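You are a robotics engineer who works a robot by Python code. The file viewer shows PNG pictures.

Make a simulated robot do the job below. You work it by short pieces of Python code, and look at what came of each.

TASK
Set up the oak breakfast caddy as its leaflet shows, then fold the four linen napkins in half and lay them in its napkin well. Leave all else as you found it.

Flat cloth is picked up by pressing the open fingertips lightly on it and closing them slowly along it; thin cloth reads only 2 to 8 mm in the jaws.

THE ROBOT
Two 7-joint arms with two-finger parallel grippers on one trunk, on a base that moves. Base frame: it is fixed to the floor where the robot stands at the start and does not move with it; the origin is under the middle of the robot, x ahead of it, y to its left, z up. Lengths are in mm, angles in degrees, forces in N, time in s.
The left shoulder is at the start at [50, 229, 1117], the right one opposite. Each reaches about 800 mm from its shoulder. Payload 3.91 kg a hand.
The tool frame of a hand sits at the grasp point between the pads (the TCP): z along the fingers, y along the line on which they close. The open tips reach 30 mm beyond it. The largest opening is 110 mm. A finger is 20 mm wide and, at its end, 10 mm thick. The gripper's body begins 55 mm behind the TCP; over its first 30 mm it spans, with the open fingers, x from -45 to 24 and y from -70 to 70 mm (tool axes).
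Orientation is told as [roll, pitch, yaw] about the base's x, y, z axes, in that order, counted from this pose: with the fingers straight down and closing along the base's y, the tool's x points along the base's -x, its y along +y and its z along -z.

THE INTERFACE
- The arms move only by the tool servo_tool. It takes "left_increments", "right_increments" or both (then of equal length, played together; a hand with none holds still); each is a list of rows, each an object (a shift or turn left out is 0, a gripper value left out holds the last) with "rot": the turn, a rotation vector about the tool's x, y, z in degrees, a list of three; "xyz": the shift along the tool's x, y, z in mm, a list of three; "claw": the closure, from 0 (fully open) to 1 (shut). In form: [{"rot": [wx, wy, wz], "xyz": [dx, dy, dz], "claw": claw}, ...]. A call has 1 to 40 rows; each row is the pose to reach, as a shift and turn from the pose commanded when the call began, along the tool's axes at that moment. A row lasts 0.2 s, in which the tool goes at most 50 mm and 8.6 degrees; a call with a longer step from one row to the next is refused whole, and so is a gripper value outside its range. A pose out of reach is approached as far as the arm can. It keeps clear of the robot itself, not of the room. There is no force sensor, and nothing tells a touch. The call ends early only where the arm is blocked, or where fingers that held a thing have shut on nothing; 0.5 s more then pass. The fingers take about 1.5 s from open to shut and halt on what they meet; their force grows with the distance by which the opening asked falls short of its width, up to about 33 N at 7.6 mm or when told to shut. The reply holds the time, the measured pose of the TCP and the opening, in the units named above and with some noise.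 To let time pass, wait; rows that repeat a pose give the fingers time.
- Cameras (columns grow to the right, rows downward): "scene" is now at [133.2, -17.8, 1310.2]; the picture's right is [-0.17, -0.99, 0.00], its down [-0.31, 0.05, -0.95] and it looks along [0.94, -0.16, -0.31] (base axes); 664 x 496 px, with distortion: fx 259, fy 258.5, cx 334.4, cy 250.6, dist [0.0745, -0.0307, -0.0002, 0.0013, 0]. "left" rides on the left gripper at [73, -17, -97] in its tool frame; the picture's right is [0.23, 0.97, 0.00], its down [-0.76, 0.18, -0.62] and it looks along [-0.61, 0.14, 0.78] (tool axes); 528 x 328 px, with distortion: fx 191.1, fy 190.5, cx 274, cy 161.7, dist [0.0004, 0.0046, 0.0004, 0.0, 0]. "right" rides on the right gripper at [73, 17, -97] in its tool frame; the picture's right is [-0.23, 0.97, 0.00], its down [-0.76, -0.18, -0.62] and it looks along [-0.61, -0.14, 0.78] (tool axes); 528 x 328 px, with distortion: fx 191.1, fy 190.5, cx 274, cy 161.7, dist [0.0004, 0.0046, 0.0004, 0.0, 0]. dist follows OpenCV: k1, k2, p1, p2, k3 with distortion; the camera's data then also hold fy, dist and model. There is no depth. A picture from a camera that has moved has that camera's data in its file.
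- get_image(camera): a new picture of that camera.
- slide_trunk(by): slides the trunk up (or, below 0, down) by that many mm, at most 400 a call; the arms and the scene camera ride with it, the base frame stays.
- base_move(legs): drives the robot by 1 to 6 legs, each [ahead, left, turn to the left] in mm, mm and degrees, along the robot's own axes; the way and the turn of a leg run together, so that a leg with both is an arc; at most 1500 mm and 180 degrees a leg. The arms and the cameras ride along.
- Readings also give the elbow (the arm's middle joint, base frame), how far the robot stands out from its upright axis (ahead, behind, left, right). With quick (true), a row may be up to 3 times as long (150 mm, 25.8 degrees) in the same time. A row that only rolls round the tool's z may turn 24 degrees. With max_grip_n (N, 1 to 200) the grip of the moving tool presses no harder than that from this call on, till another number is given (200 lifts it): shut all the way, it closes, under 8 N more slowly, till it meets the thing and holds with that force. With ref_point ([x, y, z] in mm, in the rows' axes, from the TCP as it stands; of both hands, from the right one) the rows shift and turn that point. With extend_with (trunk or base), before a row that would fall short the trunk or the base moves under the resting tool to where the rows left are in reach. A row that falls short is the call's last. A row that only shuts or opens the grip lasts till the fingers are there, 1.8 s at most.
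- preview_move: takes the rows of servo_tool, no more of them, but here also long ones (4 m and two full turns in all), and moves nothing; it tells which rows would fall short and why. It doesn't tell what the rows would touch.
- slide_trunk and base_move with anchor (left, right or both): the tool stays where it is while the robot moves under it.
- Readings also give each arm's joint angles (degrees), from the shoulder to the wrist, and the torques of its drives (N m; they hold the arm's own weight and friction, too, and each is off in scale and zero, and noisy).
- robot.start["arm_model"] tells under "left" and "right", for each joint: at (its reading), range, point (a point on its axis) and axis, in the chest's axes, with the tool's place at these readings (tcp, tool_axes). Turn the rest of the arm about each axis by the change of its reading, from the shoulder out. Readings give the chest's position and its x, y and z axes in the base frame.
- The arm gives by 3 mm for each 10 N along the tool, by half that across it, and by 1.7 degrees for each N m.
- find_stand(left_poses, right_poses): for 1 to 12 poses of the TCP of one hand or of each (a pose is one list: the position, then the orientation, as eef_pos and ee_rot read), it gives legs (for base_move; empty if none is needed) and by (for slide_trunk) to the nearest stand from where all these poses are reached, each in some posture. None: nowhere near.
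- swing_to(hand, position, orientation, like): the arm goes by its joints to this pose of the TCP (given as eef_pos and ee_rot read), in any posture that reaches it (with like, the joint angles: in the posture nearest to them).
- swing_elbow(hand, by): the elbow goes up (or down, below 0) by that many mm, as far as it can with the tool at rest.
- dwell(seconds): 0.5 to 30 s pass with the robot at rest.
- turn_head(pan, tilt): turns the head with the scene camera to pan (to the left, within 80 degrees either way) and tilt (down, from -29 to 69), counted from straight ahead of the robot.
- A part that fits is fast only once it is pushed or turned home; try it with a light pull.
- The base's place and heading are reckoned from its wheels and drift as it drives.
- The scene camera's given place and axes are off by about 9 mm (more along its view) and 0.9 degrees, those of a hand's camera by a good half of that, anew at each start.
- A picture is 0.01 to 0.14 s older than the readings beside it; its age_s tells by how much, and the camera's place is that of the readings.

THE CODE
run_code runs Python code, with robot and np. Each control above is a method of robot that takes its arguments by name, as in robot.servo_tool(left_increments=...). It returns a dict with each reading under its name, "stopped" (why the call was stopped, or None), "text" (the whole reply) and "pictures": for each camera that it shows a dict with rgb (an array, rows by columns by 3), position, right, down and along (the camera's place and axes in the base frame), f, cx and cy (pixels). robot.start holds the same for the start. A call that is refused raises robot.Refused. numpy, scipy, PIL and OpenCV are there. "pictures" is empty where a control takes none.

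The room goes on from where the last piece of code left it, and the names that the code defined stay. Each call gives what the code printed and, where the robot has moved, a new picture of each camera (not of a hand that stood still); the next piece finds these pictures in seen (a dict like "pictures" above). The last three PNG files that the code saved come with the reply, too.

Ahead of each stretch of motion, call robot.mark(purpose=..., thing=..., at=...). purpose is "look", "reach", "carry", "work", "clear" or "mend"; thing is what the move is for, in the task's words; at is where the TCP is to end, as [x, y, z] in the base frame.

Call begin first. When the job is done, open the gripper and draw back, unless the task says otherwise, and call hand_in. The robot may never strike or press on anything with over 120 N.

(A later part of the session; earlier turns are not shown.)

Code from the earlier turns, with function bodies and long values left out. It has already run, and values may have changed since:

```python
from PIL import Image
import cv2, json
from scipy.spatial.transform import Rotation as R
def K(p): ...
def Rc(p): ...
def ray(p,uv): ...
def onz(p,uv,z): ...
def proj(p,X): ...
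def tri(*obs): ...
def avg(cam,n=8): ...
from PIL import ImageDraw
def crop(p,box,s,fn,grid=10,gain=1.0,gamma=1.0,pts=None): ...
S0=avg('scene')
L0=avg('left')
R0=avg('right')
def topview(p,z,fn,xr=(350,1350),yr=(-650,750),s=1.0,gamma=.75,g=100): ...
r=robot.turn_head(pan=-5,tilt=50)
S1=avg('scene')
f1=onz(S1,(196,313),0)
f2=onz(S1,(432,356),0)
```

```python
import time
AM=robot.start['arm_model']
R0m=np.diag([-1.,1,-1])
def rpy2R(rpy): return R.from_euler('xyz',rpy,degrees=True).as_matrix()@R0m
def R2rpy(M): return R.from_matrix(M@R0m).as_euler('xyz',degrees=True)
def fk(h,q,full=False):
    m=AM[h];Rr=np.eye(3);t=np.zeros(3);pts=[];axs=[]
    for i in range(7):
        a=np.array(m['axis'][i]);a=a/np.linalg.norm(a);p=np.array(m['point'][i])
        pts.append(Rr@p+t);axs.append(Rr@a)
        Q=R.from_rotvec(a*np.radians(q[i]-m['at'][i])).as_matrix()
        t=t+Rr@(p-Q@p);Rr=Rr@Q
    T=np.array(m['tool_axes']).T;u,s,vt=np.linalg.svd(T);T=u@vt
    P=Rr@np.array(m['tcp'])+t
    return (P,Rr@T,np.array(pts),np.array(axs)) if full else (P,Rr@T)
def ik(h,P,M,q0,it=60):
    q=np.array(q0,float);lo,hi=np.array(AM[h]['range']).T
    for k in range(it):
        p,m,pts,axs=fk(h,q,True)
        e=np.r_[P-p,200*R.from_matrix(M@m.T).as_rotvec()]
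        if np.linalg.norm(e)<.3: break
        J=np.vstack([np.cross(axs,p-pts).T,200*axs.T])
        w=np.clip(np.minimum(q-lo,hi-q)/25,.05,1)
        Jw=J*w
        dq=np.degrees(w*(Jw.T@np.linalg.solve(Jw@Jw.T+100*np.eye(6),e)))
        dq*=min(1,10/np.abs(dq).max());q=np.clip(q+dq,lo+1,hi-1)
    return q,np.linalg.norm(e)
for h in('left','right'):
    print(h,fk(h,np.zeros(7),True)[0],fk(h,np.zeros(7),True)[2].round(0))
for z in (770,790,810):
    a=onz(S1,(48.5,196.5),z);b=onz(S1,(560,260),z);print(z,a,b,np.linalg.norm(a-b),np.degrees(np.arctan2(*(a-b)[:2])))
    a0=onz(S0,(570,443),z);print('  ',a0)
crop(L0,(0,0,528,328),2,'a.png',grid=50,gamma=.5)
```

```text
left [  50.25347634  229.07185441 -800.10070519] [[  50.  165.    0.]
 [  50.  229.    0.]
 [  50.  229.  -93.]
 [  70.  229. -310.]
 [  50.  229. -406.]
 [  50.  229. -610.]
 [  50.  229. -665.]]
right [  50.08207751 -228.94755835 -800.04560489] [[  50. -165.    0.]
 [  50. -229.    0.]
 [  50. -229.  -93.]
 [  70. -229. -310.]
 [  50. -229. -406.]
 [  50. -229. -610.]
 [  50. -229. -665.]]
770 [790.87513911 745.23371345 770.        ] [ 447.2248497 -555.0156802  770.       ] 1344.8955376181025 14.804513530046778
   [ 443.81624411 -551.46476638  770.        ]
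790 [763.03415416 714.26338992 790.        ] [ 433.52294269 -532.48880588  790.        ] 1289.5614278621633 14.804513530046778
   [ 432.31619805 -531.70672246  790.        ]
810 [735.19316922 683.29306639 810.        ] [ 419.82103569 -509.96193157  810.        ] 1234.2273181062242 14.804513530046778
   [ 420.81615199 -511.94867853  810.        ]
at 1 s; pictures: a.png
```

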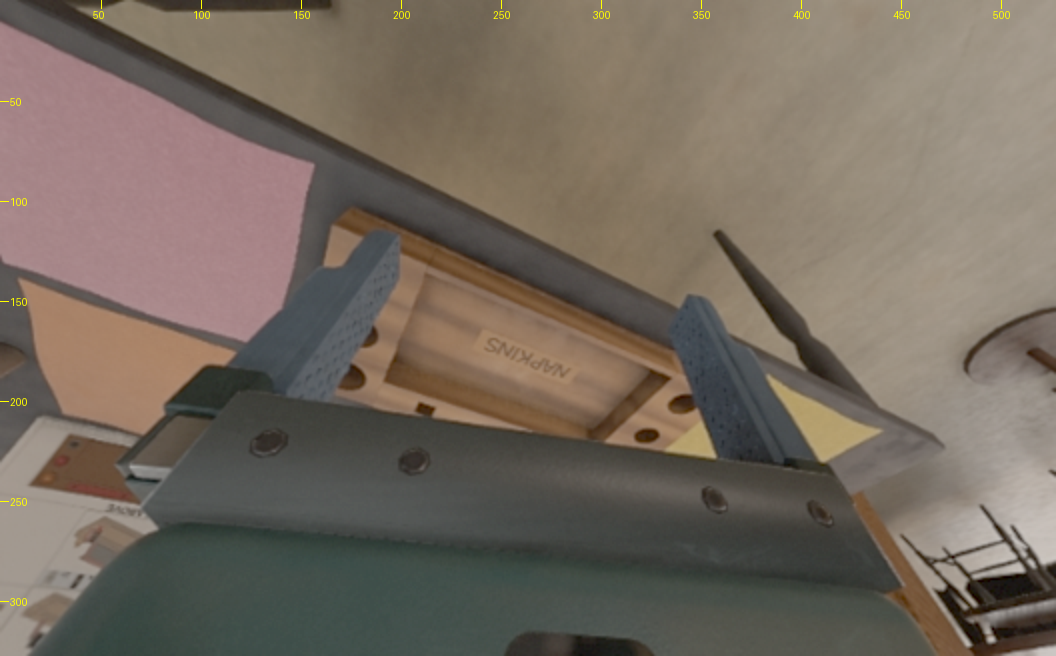

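```python
from scipy.spatial.transform import Slerp
ST={}
def upd(r):
    for k,v in r.items():
        if k not in('pictures','text'): ST[k]=v
    return r
upd(r)
def meas(h): return np.array(ST[h+'_eef_pos'],float),rpy2R(ST[h+'_ee_rot'])
def show(hs=('left','right')):
    print('t',ST['time'],'stopped',ST['stopped'],'base',ST['robot x, y, heading'],'chest z',ST['chest position'][2])
    for h in hs: print(h,ST[h+'_eef_pos'],ST[h+'_ee_rot'],'w',ST[h+'_gripper_width'],'q',ST[h+'_joint angles'],'elb',ST[h+'_elbow'])
def rows_from(start,poses):
    P0,M0=start;out=[]
    for P,M,c in poses:
        d={'xyz':[float(x) for x in M0.T@(P-P0)],'rot':[float(x) for x in R.from_matrix(M0.T@M).as_rotvec(degrees=True)]}
        if c is not None: d['claw']=float(np.clip(c,0,1))
        out.append(d)
    return out
def lin(a,b,n,ease=True,c0=None,c1=None):
    out=[];rv=R.from_matrix(b[1]@a[1].T).as_rotvec()
    for i in range(1,n+1):
        s=i/n
        if ease: s=0.5*s+0.5*(3*s*s-2*s**3)
        c=c1 if (c0 is None or c1 is None) else c0+(c1-c0)*i/n
        out.append((a[0]+(b[0]-a[0])*s,R.from_rotvec(rv*s).as_matrix()@a[1],c))
    return out
tg=(np.array([440,-310,1085.]),rpy2R([0,0,90]))
rows=rows_from(meas('right'),lin(meas('right'),tg,14))
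print(robot.preview_move(right_increments=rows)['text'])
print(onz(L0,(165,4),100),onz(L0,(165,4),300),onz(L0,(50,4),300))
robot.mark(purpose="reach",thing="caddy posts",at=[440,-310,1085])
r=upd(robot.servo_tool(right_increments=rows));show()
```

```text
every row is in reach
[ 504.62210488 -414.90435917  100.        ] [ 485.67312669 -327.88383553  300.        ] [ 580.02212797 -704.08989462  300.        ]
t 4.5 stopped None base [-0.7, -0.4, 0.1] chest z 1117.4
left [479.6, 57.4, 1049.3] [-0.1, -0.6, 0.1] w 110.2 q [106.2, 20.6, -90.4, 85.0, -75.8, 96.2, -114.8] elb [335.1, 320.1, 1200.1]
right [440.5, -310.1, 1085.6] [0.1, -0.1, 90.0] w 110.2 q [-35.8, 128.7, 45.4, 98.3, 120.6, -88.1, -56.5] elb [180.9, -461.8, 1274.9]
at 5 s; pictures: scene, right
```

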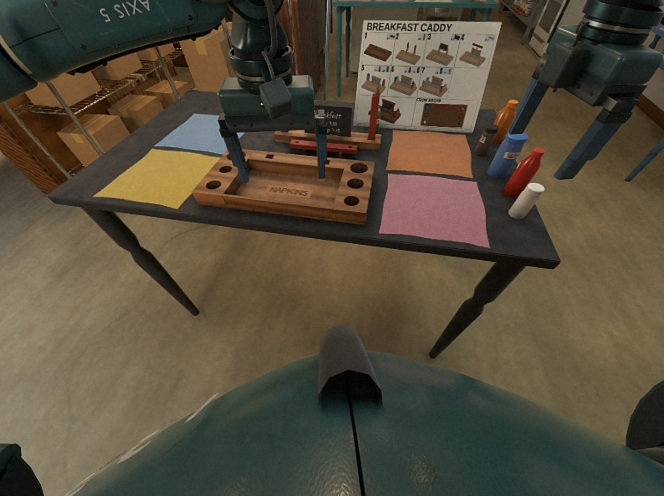

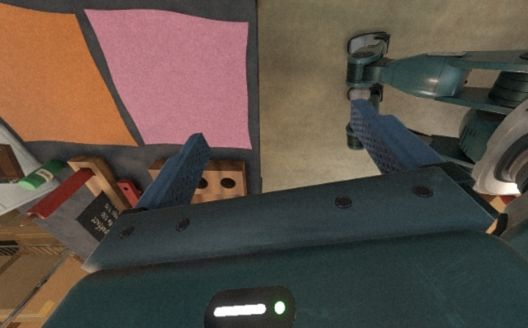

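```python
R1=avg('right');S2=avg('scene')
crop(R1,(300,0,528,240),5,'a.png',gamma=.6)
crop(R1,(0,0,290,280),4.5,'b.png',gamma=.7)
crop(S2,(360,90,570,280),6,'c.png',gamma=.7)
```

```text
at 5 s; pictures: a.png, b.png, c.png
```

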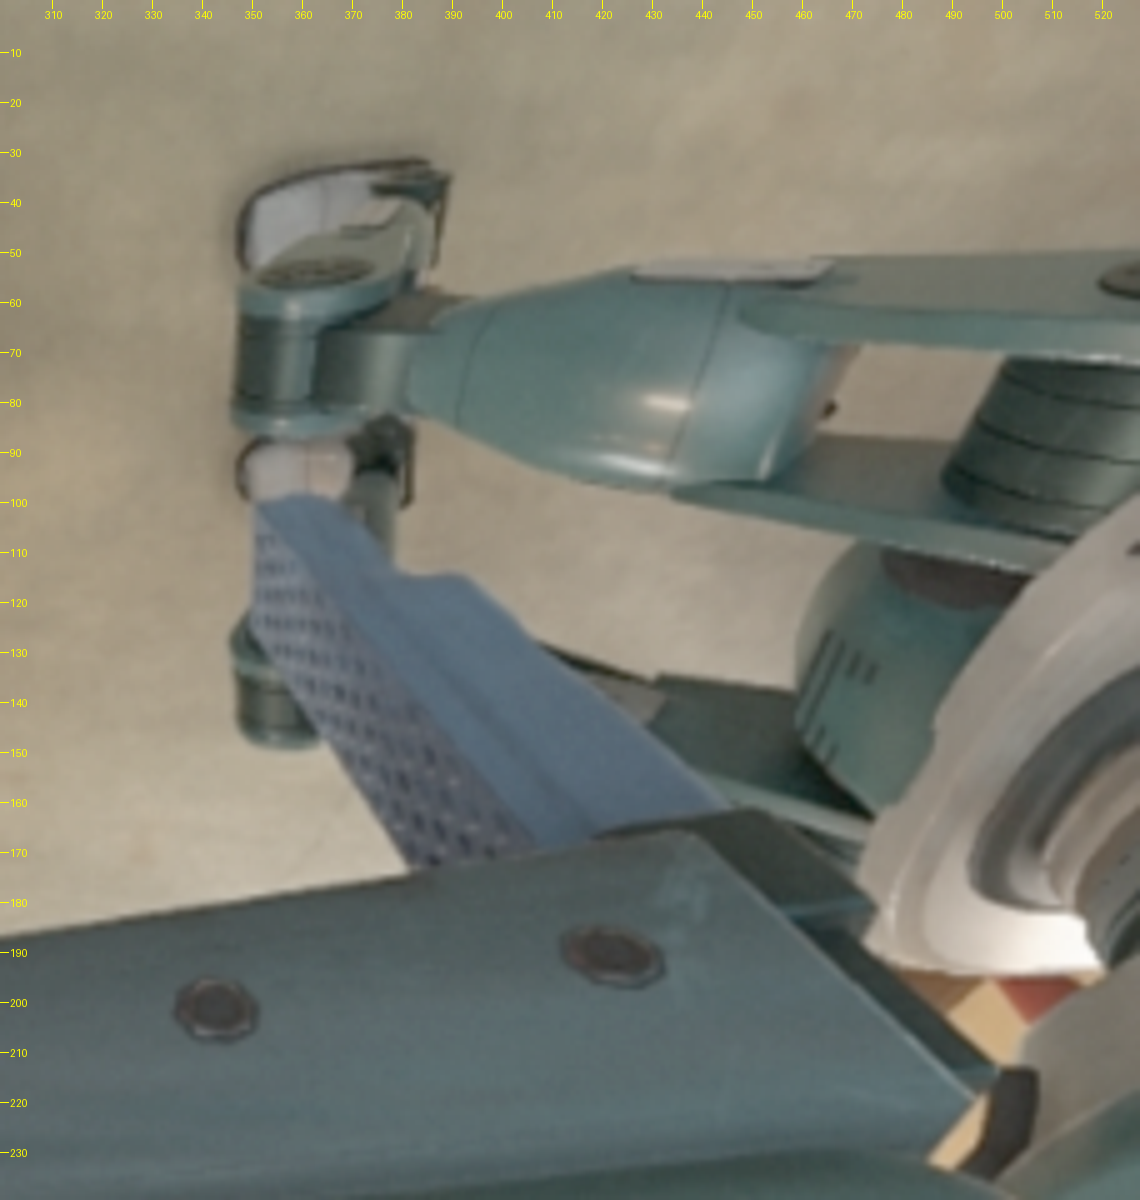

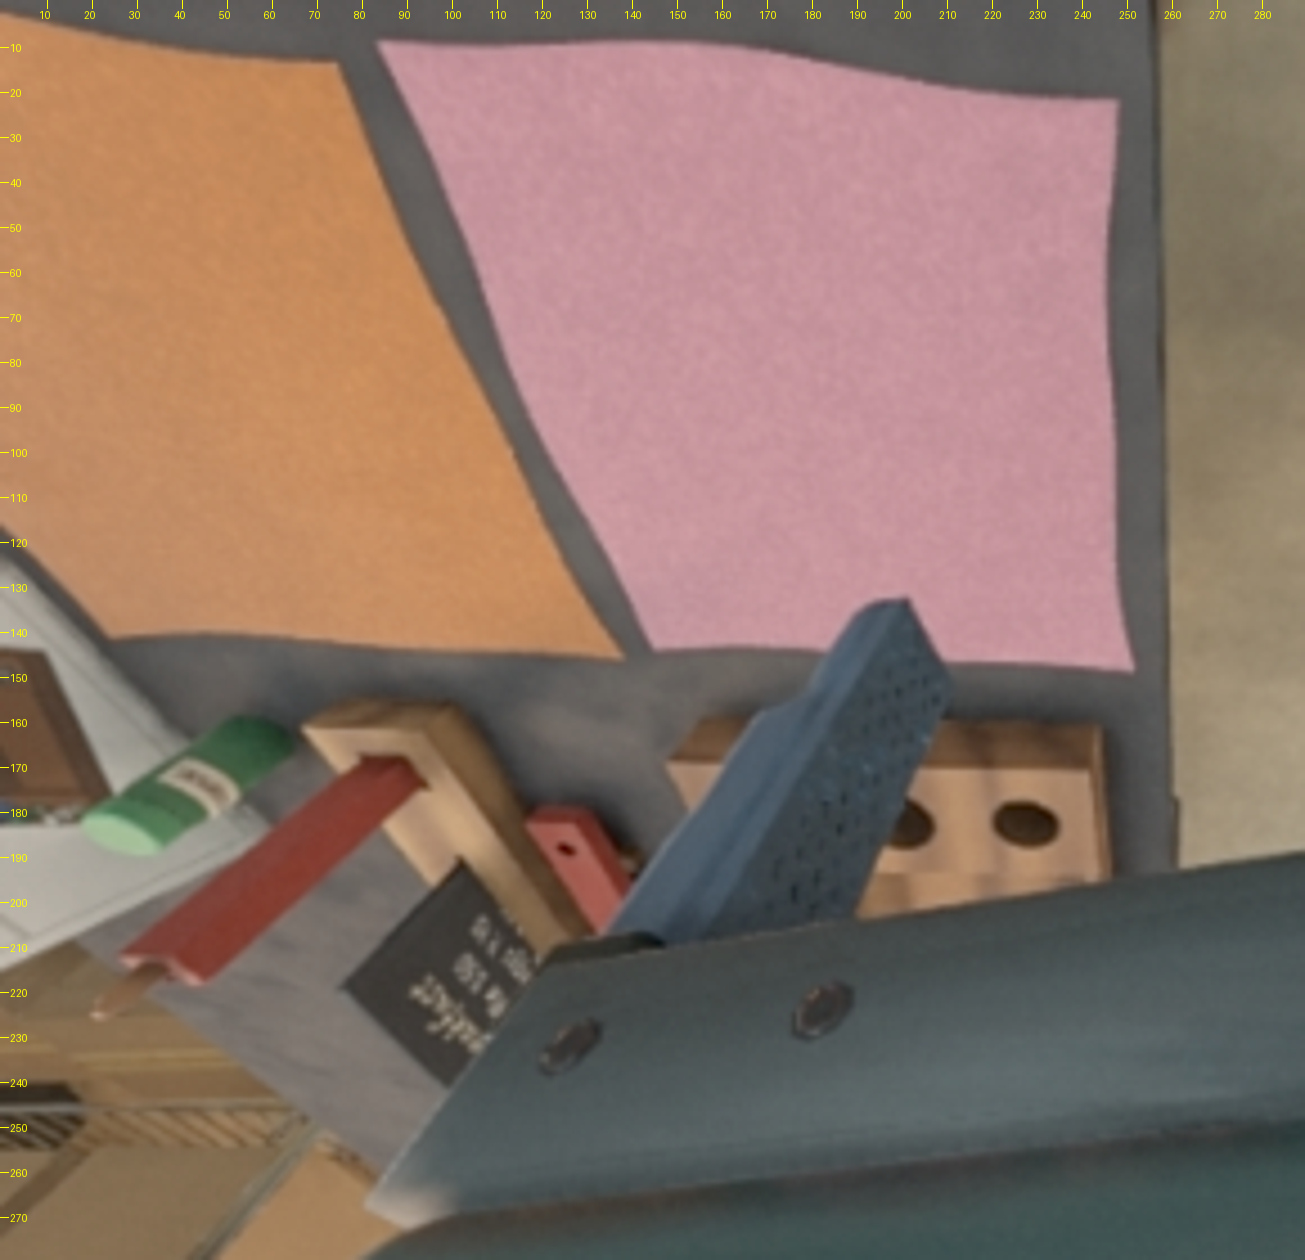

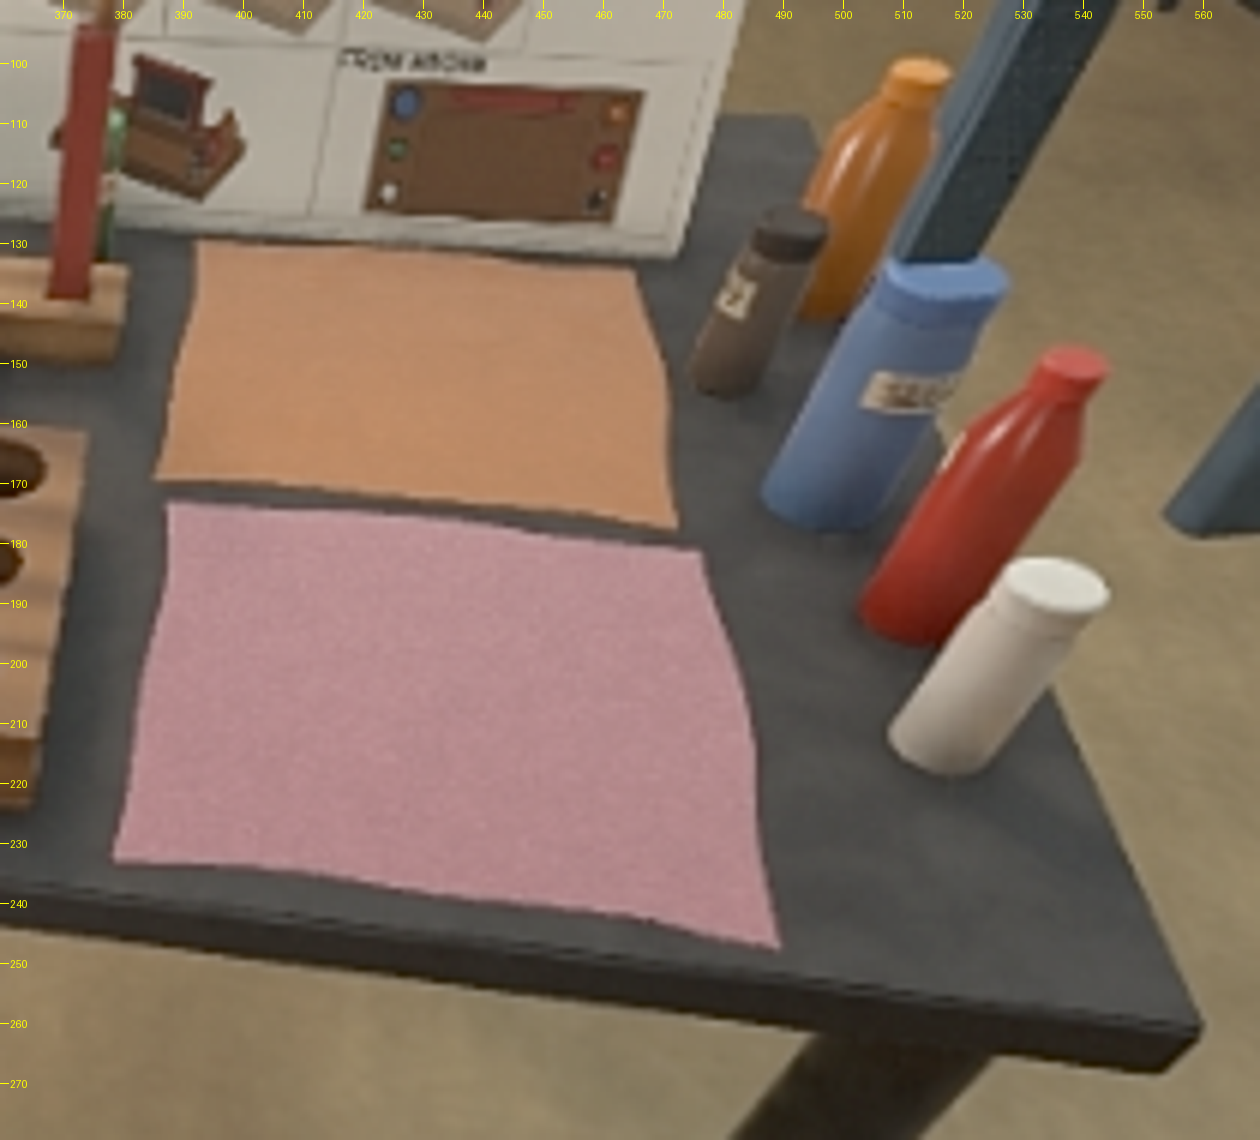

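```python
M1=[((378.3,232.8),(251.5,148.8)),((489.5,247.5),(248,21.7)),((476.3,181.3),(83,8.5)),((387.2,173.2),(144.5,144)),((385.3,169.2),(138.5,146)),((472.5,177.5),(74.7,13.5)),((392.2,129.5),(23,141.3)),((374.2,161.3),(147.5,168.7)),((377.5,86),(20.5,225)),((351,107.5),(75.5,218.7)),((349.3,146.7),(125.3,188.2)),((380.8,133.8),(66.5,160.7))]
for a,b in M1: print(tri((S2,a),(R1,b)))
print('knee',[onz(R1,(346,75),z).round() for z in (400,450,500)])
print('toe',onz(R1,(347,48),20).round())
for uv in [(420,96),(455,95),(459,143),(473,178)]:
    o,d=ray(R1,uv); print(uv,[(o+d*(y-o[1])/d[1]).round() for y in (-150,-100,0)])
qR=np.array(ST['right_joint angles'])
q,e=ik('left',np.array([440,310,1085-1117.4]),rpy2R([0,0,-90]),qR);print(q,e)
```

```text
(array([ 531.4, -147.5,  814. ]), [1.7, 1.7])
(array([ 464.6, -379.1,  814.1]), [2.3, 2.3])
(array([ 691.5, -446.4,  823.6]), [2.5, 2.5])
(array([ 761.1, -218.1,  819.3]), [1.5, 1.5])
(array([ 778. , -216.2,  820.6]), [0.4, 0.4])
(array([ 708.8, -443.9,  823.5]), [1.8, 1.8])
(array([1001.1, -285.9,  828. ]), [0.7, 0.7])
(array([ 761.8, -175.7,  858.2]), [0.4, 0.4])
(array([ 914.3, -196.1,  989.3]), [0.3, 0.3])
(array([ 932.1, -128.6,  930.2]), [0.6, 0.6])
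(array([ 874.2, -120.6,  842.8]), [0.1, 0.1])
(array([ 932. , -229.7,  848.2]), [0.7, 0.7])
knee [array([ 198., -128.,  400.]), array([ 213., -145.,  450.]), array([ 227., -161.,  500.])]
toe [  84. -141.   20.]
(420, 96) [array([ 126., -150.,  735.]), array([  62., -100.,  639.]), array([-66.,   0., 446.])]
(455, 95) [array([  72., -150.,  764.]), array([  -4., -100.,  674.]), array([-155.,    0.,  494.])]
(459, 143) [array([ 171., -150.,  922.]), array([ 117., -100.,  866.]), array([  8.,   0., 753.])]
(473, 178) [array([ 205., -150.,  996.]), array([ 158., -100.,  956.]), array([ 64.,   0., 875.])]
[-35.6965205  128.58693363  45.3118398   98.57564418 120.49004141
 -87.99525332 -56.26463211] 0.007520379862208291
at 5 s; pictures: none, as the robot has not moved
```

```python
robot.mark(purpose="reach",thing="caddy posts",at=[440,310,1085])
try:
    r=upd(robot.swing_to(hand='left',position=[440,310,1085],orientation=[0,0,-90],like=[float(x) for x in q]));show()
except robot.Refused as e: print('refused',e)
S3=avg('scene');L1=avg('left')
crop(S3,(170,80,400,240),6,'a.png',gamma=.7)
```

```text
t 11.8 stopped None base [-0.7, -0.4, 0.1] chest z 1116.9
left [440.1, 309.7, 1085.3] [0.1, 0.2, -89.8] w 110.2 q [-34.8, 129.3, 44.1, 98.6, 121.1, -87.4, -56.4] elb [180.0, 459.9, 1279.0]
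right [440.2, -310.2, 1085.4] [0.0, -0.1, 89.9] w 110.2 q [-35.7, 128.6, 45.4, 98.3, 120.6, -88.1, -56.3] elb [180.9, -461.8, 1274.9]
at 12 s; pictures: scene, left, a.png
```

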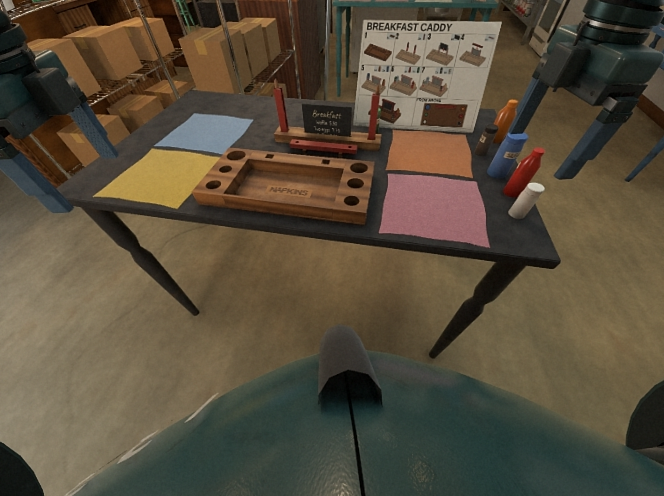

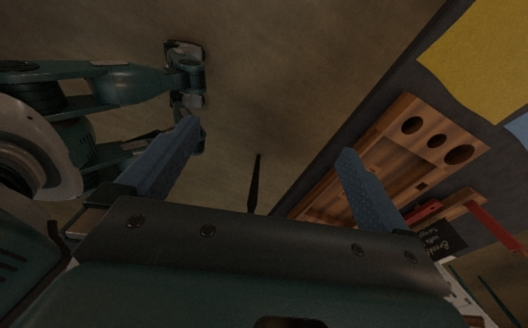

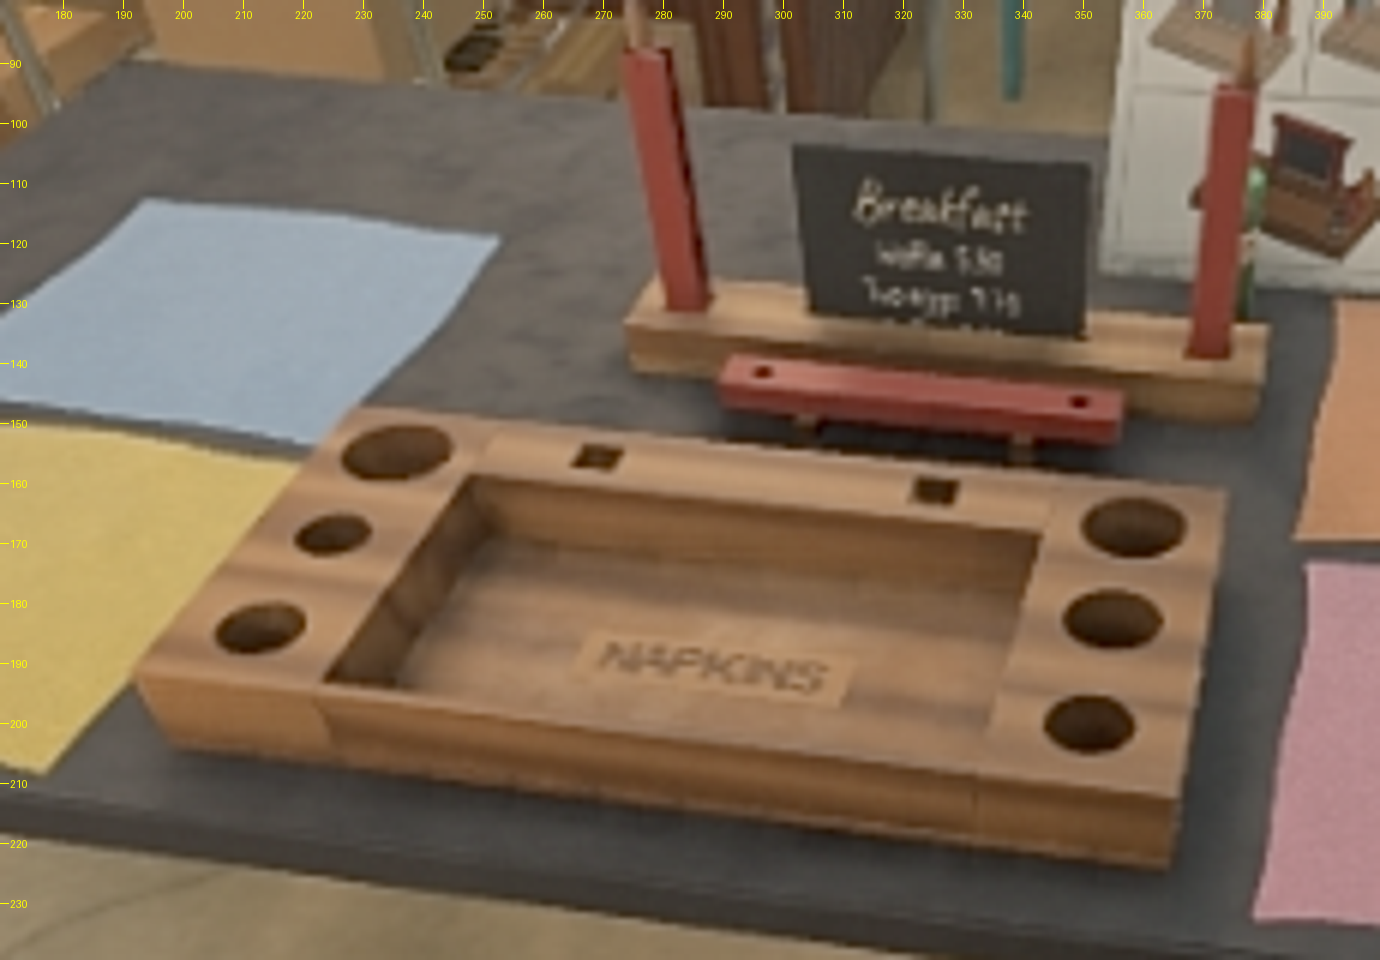

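```python
crop(L1,(340,60,528,260),6,'a.png',gamma=.5)
crop(L1,(0,20,230,230),5,'b.png',gamma=.5)
th=np.radians(-14.8);U=np.array([np.cos(th),np.sin(th),0]);V=np.array([-np.sin(th),np.cos(th),0])
def uv_(P): return np.array([P@U,P@V,P[2]]).round(1)
for n,px,z in [('cad NL',(191.7,191),858),('cad NR',(365.3,212.3),858),('cad FR',(374.2,161.3),858),('cad FL',(228,147.3),858),('sockL',(269,155.7),858),('sockR',(325.3,161.3),858),
 ('well NL',(223,193),858),('well FL',(247.5,158.5),858),('well FR',(343,168.3),858),('hLB',(235.7,154.7),858),('hLM',(225,168.7),858),('hLF',(213,184),858),('hRB',(358.5,167.3),858),('hRM',(355,182.7),858),('hRF',(351,200.2),858),
 ('rack NL',(273.5,133.3),850),('rack NR',(379.3,142.7),850),('postL',(284.5,130),850),('postR',(371,137.5),850),('boardL',(304.3,132),850),('boardR',(350.5,136),850),('railL',(296.7,141.5),843),('railR',(349.3,146.5),843),('tabNL',(48.5,196.5),820),('tabNR',(560,260),820)]:
    print(n,uv_(onz(S3,px,z)))
```

```text
cad NL [568.5 451.4 858. ]
cad NR [565.6  28.4 858. ]
cad FR [780.   24.6 858. ]
cad FL [778.1 452.9 858. ]
sockL [757.4 321.8 858. ]
sockR [757.8 158.8 858. ]
well NL [575.1 375.5 858. ]
well FL [732.1 375.5 858. ]
well FR [732.2 105.  858. ]
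hLB [744.4 415.2 858. ]
hLM [673.2 414.8 858. ]
hLF [604.3 414.9 858. ]
hRB [743.8  64.2 858. ]
hRM [673.4  65.2 858. ]
hRF [602.9  66.1 858. ]
rack NL [900.7 356.5 850. ]
rack NR [899.4  17.2 850. ]
postL [928.7 328.3 850. ]
postR [927.6  45.1 850. ]
boardL [927.4 261.5 850. ]
boardR [927.  110.2 850. ]
railL [877.1 274.4 843. ]
railR [875.5 106.7 843. ]
tabNL [526.  828.6 820. ]
tabNR [ 526.  -376.1  820. ]
at 12 s; pictures: a.png, b.png
```

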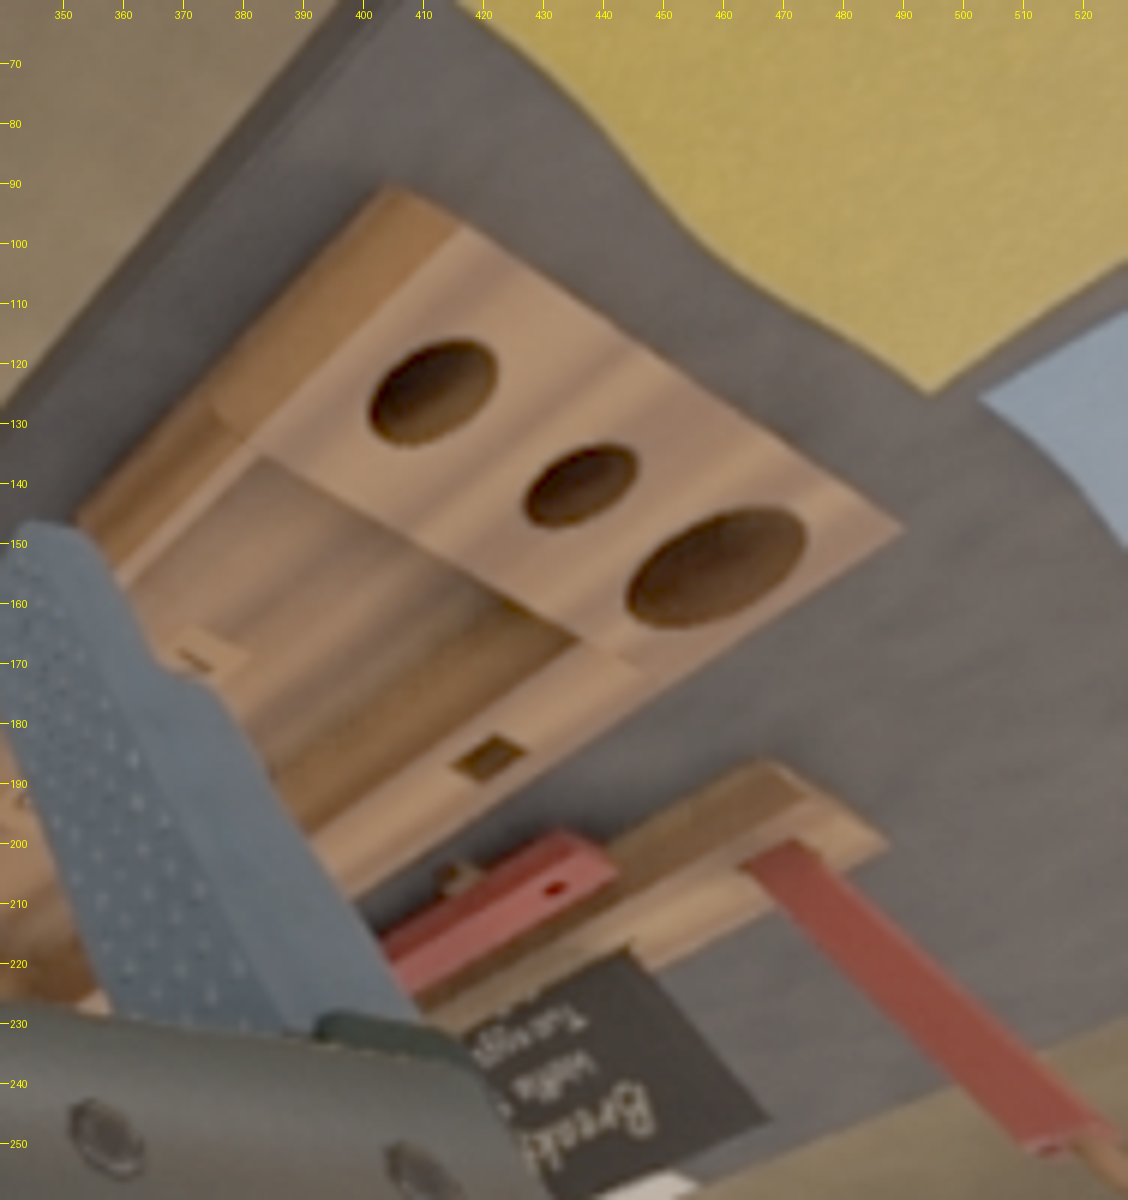

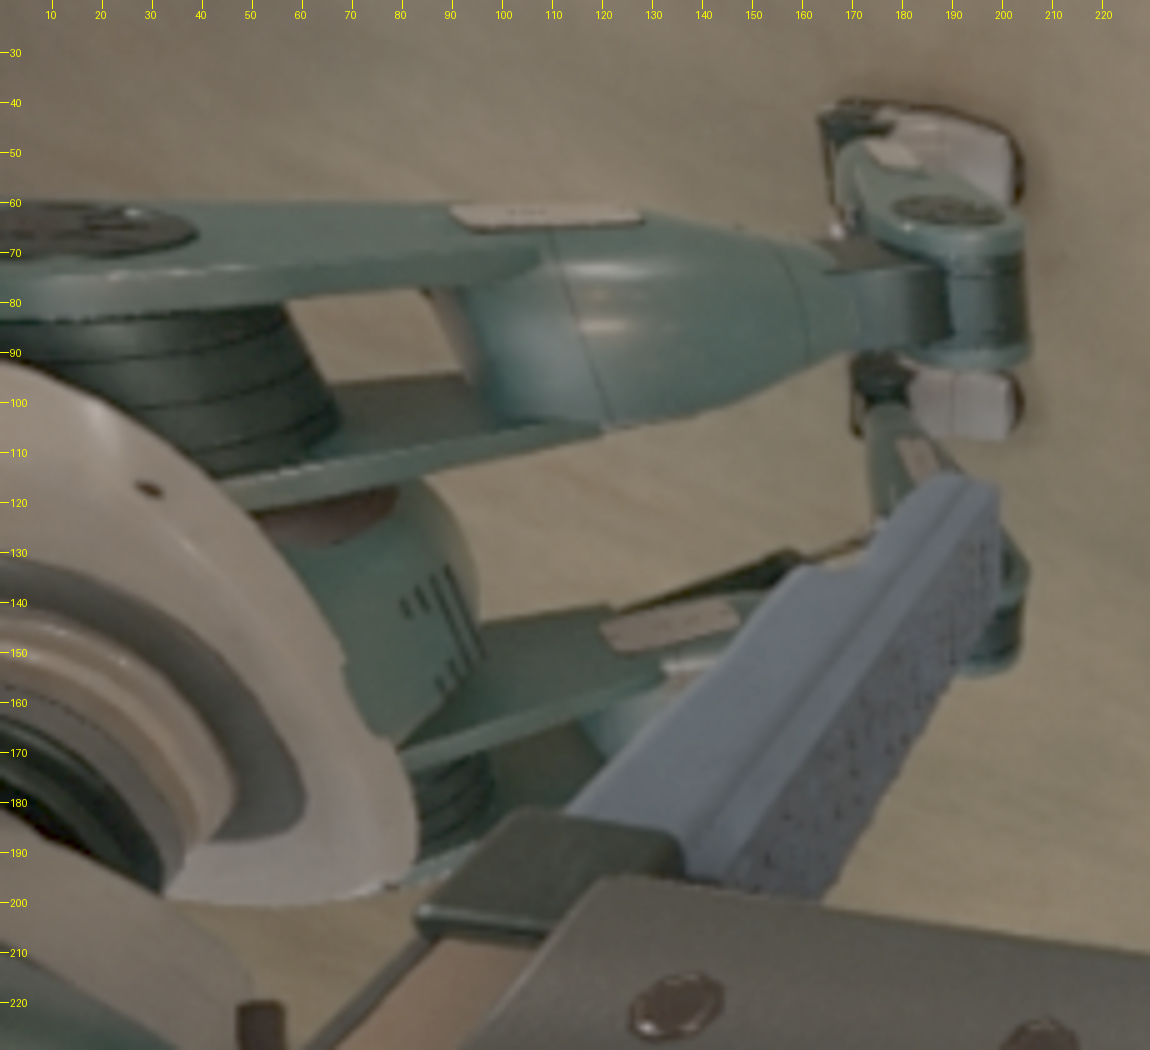

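```python
print(tri((R1,(459,143)),(L1,(96,147))),tri((R1,(473,180)),(L1,(83,185))))
robot.mark(purpose="reach",thing="caddy posts",at=[float(x) for x in (770*U-110*V+[0,0,1085])])
r=upd(robot.base_move(legs=[[353,156,-14.9]]));print(r['text'])
```

```text
(array([ 21.4,  -8.1, 758.6]), [5.9, 5.9]) (array([ 80.1, -10.2, 885.3]), [4.4, 4.4])
time: 14.5
left_eef_pos: [855.6, 281.4, 1084.7]
left_ee_rot: [0.1, 0.2, -106.0]
left_gripper_width: 110.2
left_joint angles: [-34.8, 129.2, 44.0, 98.6, 121.0, -87.4, -56.4]
left_joint torques: [9.81, 5.59, 5.1, -2.7, -0.14, -0.03, 0.1]
left_elbow: [647.1, 498.0, 1279.1]
right_eef_pos: [682.9, -314.5, 1085.0]
right_ee_rot: [0.1, -0.1, 73.7]
right_gripper_width: 110.2
right_joint angles: [-35.7, 128.6, 45.4, 98.3, 120.6, -88.1, -56.3]
right_joint torques: [11.11, 5.16, 3.31, -2.5, -0.03, -0.03, 0.05]
right_elbow: [391.0, -387.9, 1274.9]
trunk travel left (down, up): [-337.0, 166.0]
robot x, y, heading: [344.8, 105.1, -16.2]
stands out: [510.0, 300.0, 530.0, 540.0]
chest position: [346.7, 106.0, 1116.7]
chest axes: [[0.9604, -0.2786, -0.0004], [0.2786, 0.9604, -0.0001], [0.0004, 0.0, 1.0]]
head pan, tilt: [-5.0, 50.0]
at 14 s; pictures: scene, right, left
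```

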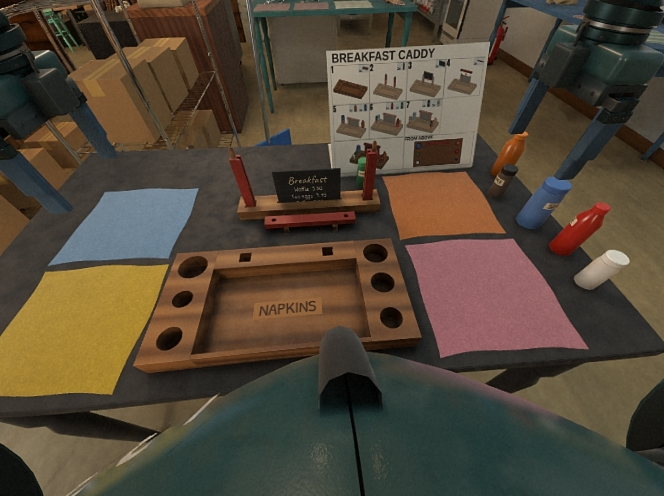

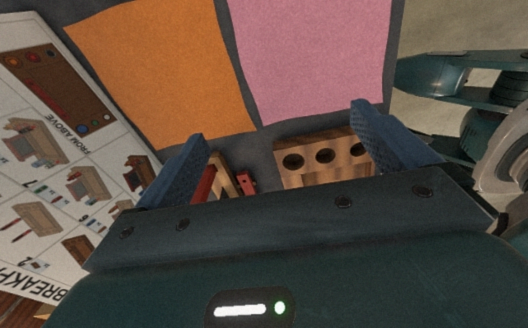

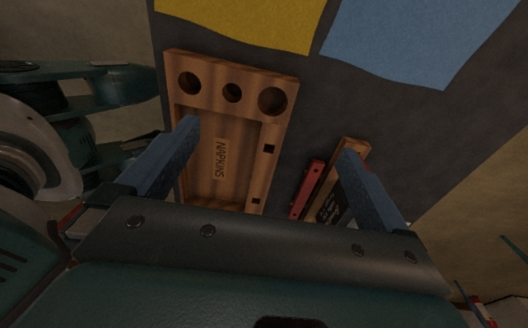

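```python
S4=avg('scene',12);L2=avg('left',12);R2=avg('right',12)
crop(S4,(320,35,495,180),8,'a.png',grid=0,gamma=.85)
a=Image.fromarray((255*(R2['rgb']/255.)**.7).astype(np.uint8)).crop((0,0,190,328)).resize((190*5,328*5),Image.LANCZOS).rotate(180);a.save('b.png')
crop(S4,(215,135,405,275),7,'c.png',gamma=.7)
```

```text
at 14 s; pictures: a.png, b.png, c.png
```

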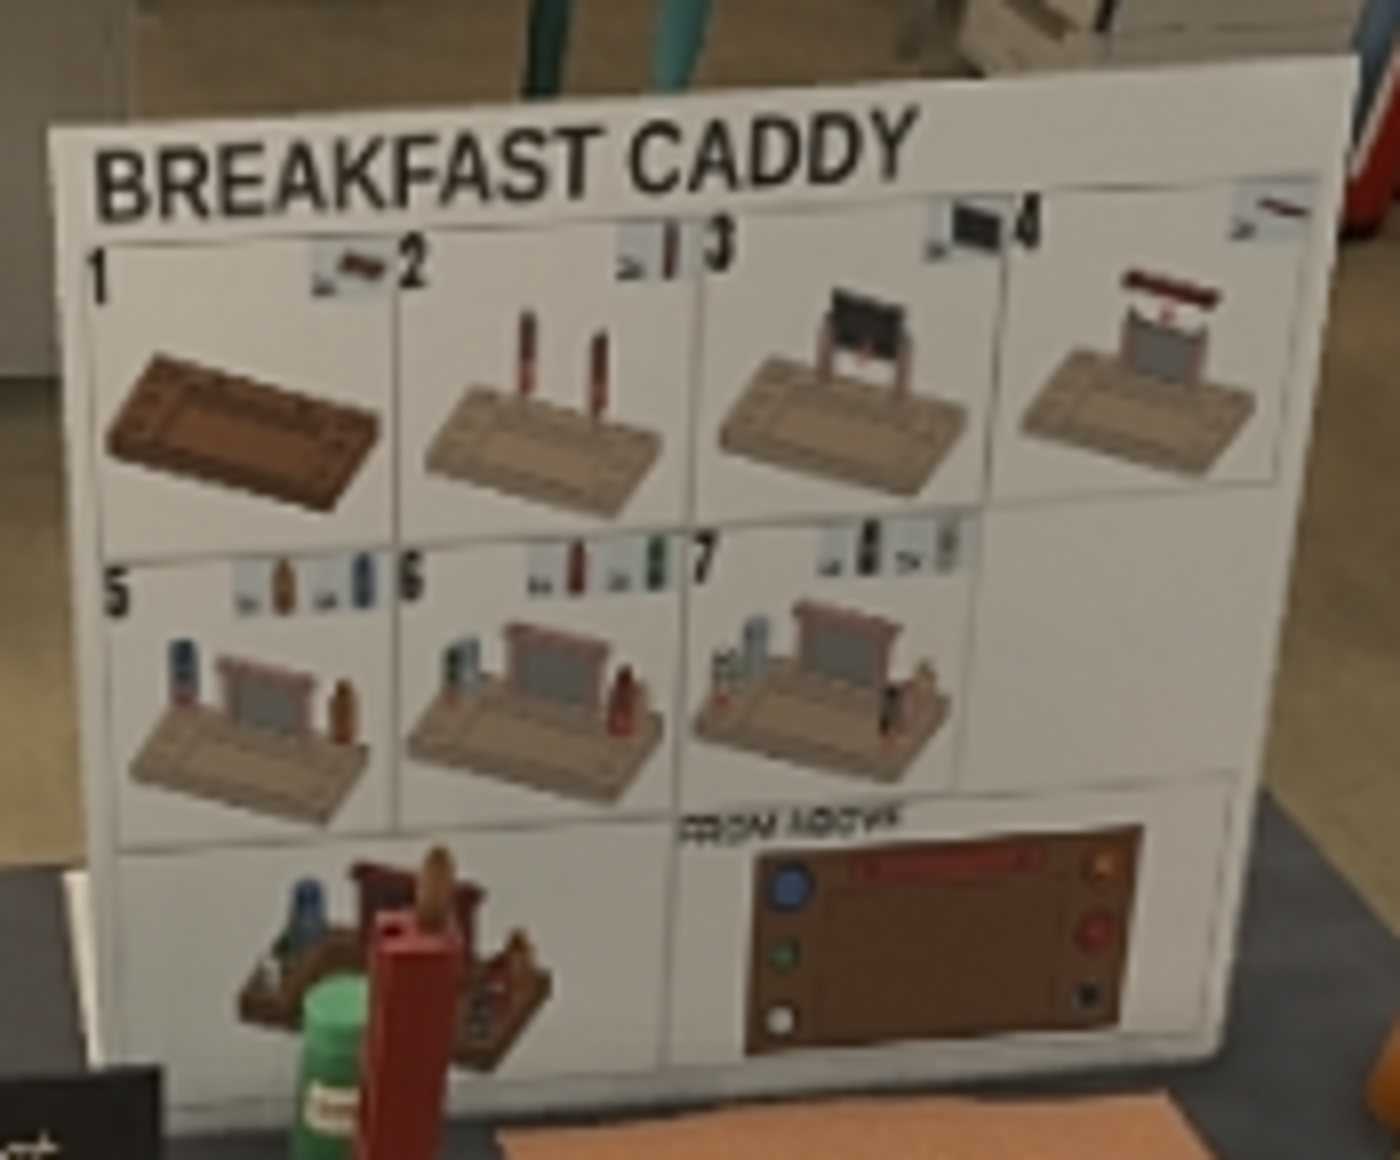

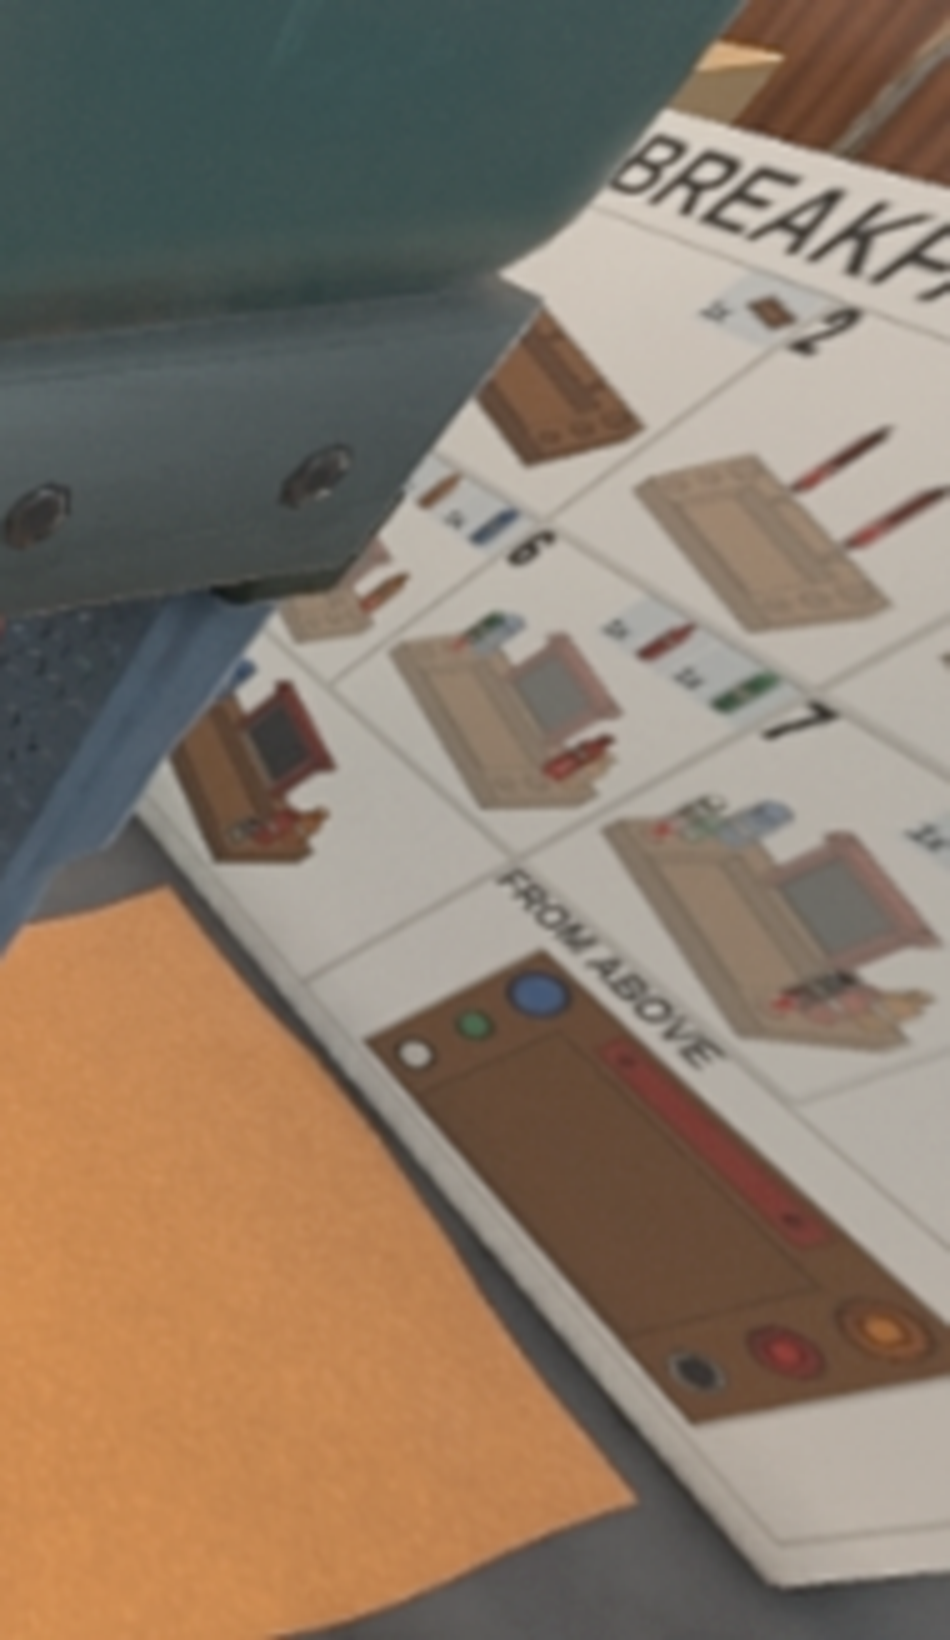

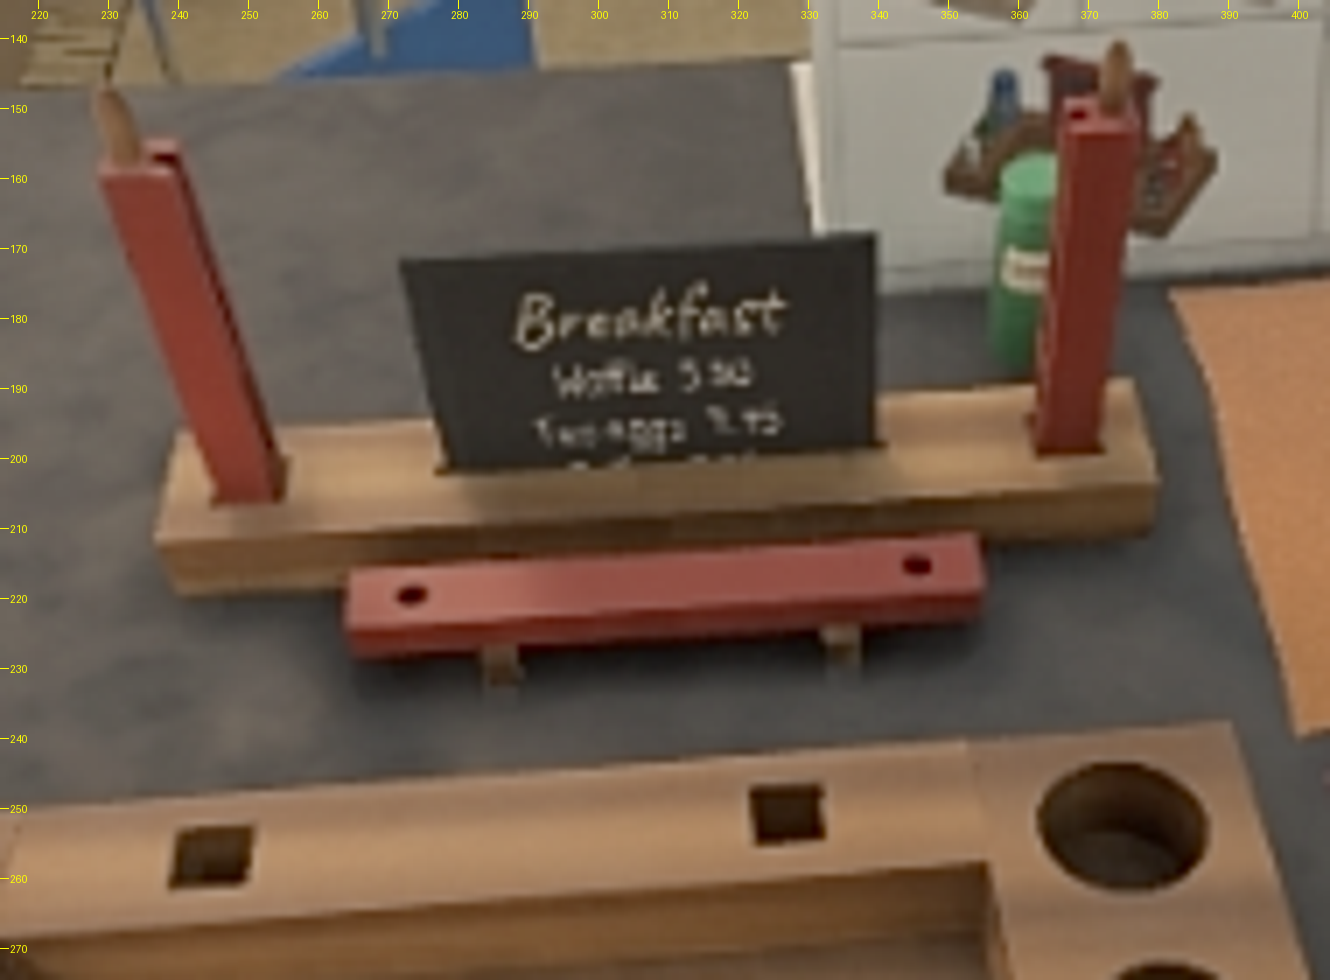

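```python
crop(S4,(125,225,435,385),4.6,'a.png',gamma=.7)
crop(L2,(155,35,385,235),6,'b.png',gamma=.5)
crop(R2,(170,85,410,225),6,'c.png',gamma=.7)
```

```text
at 14 s; pictures: a.png, b.png, c.png
```

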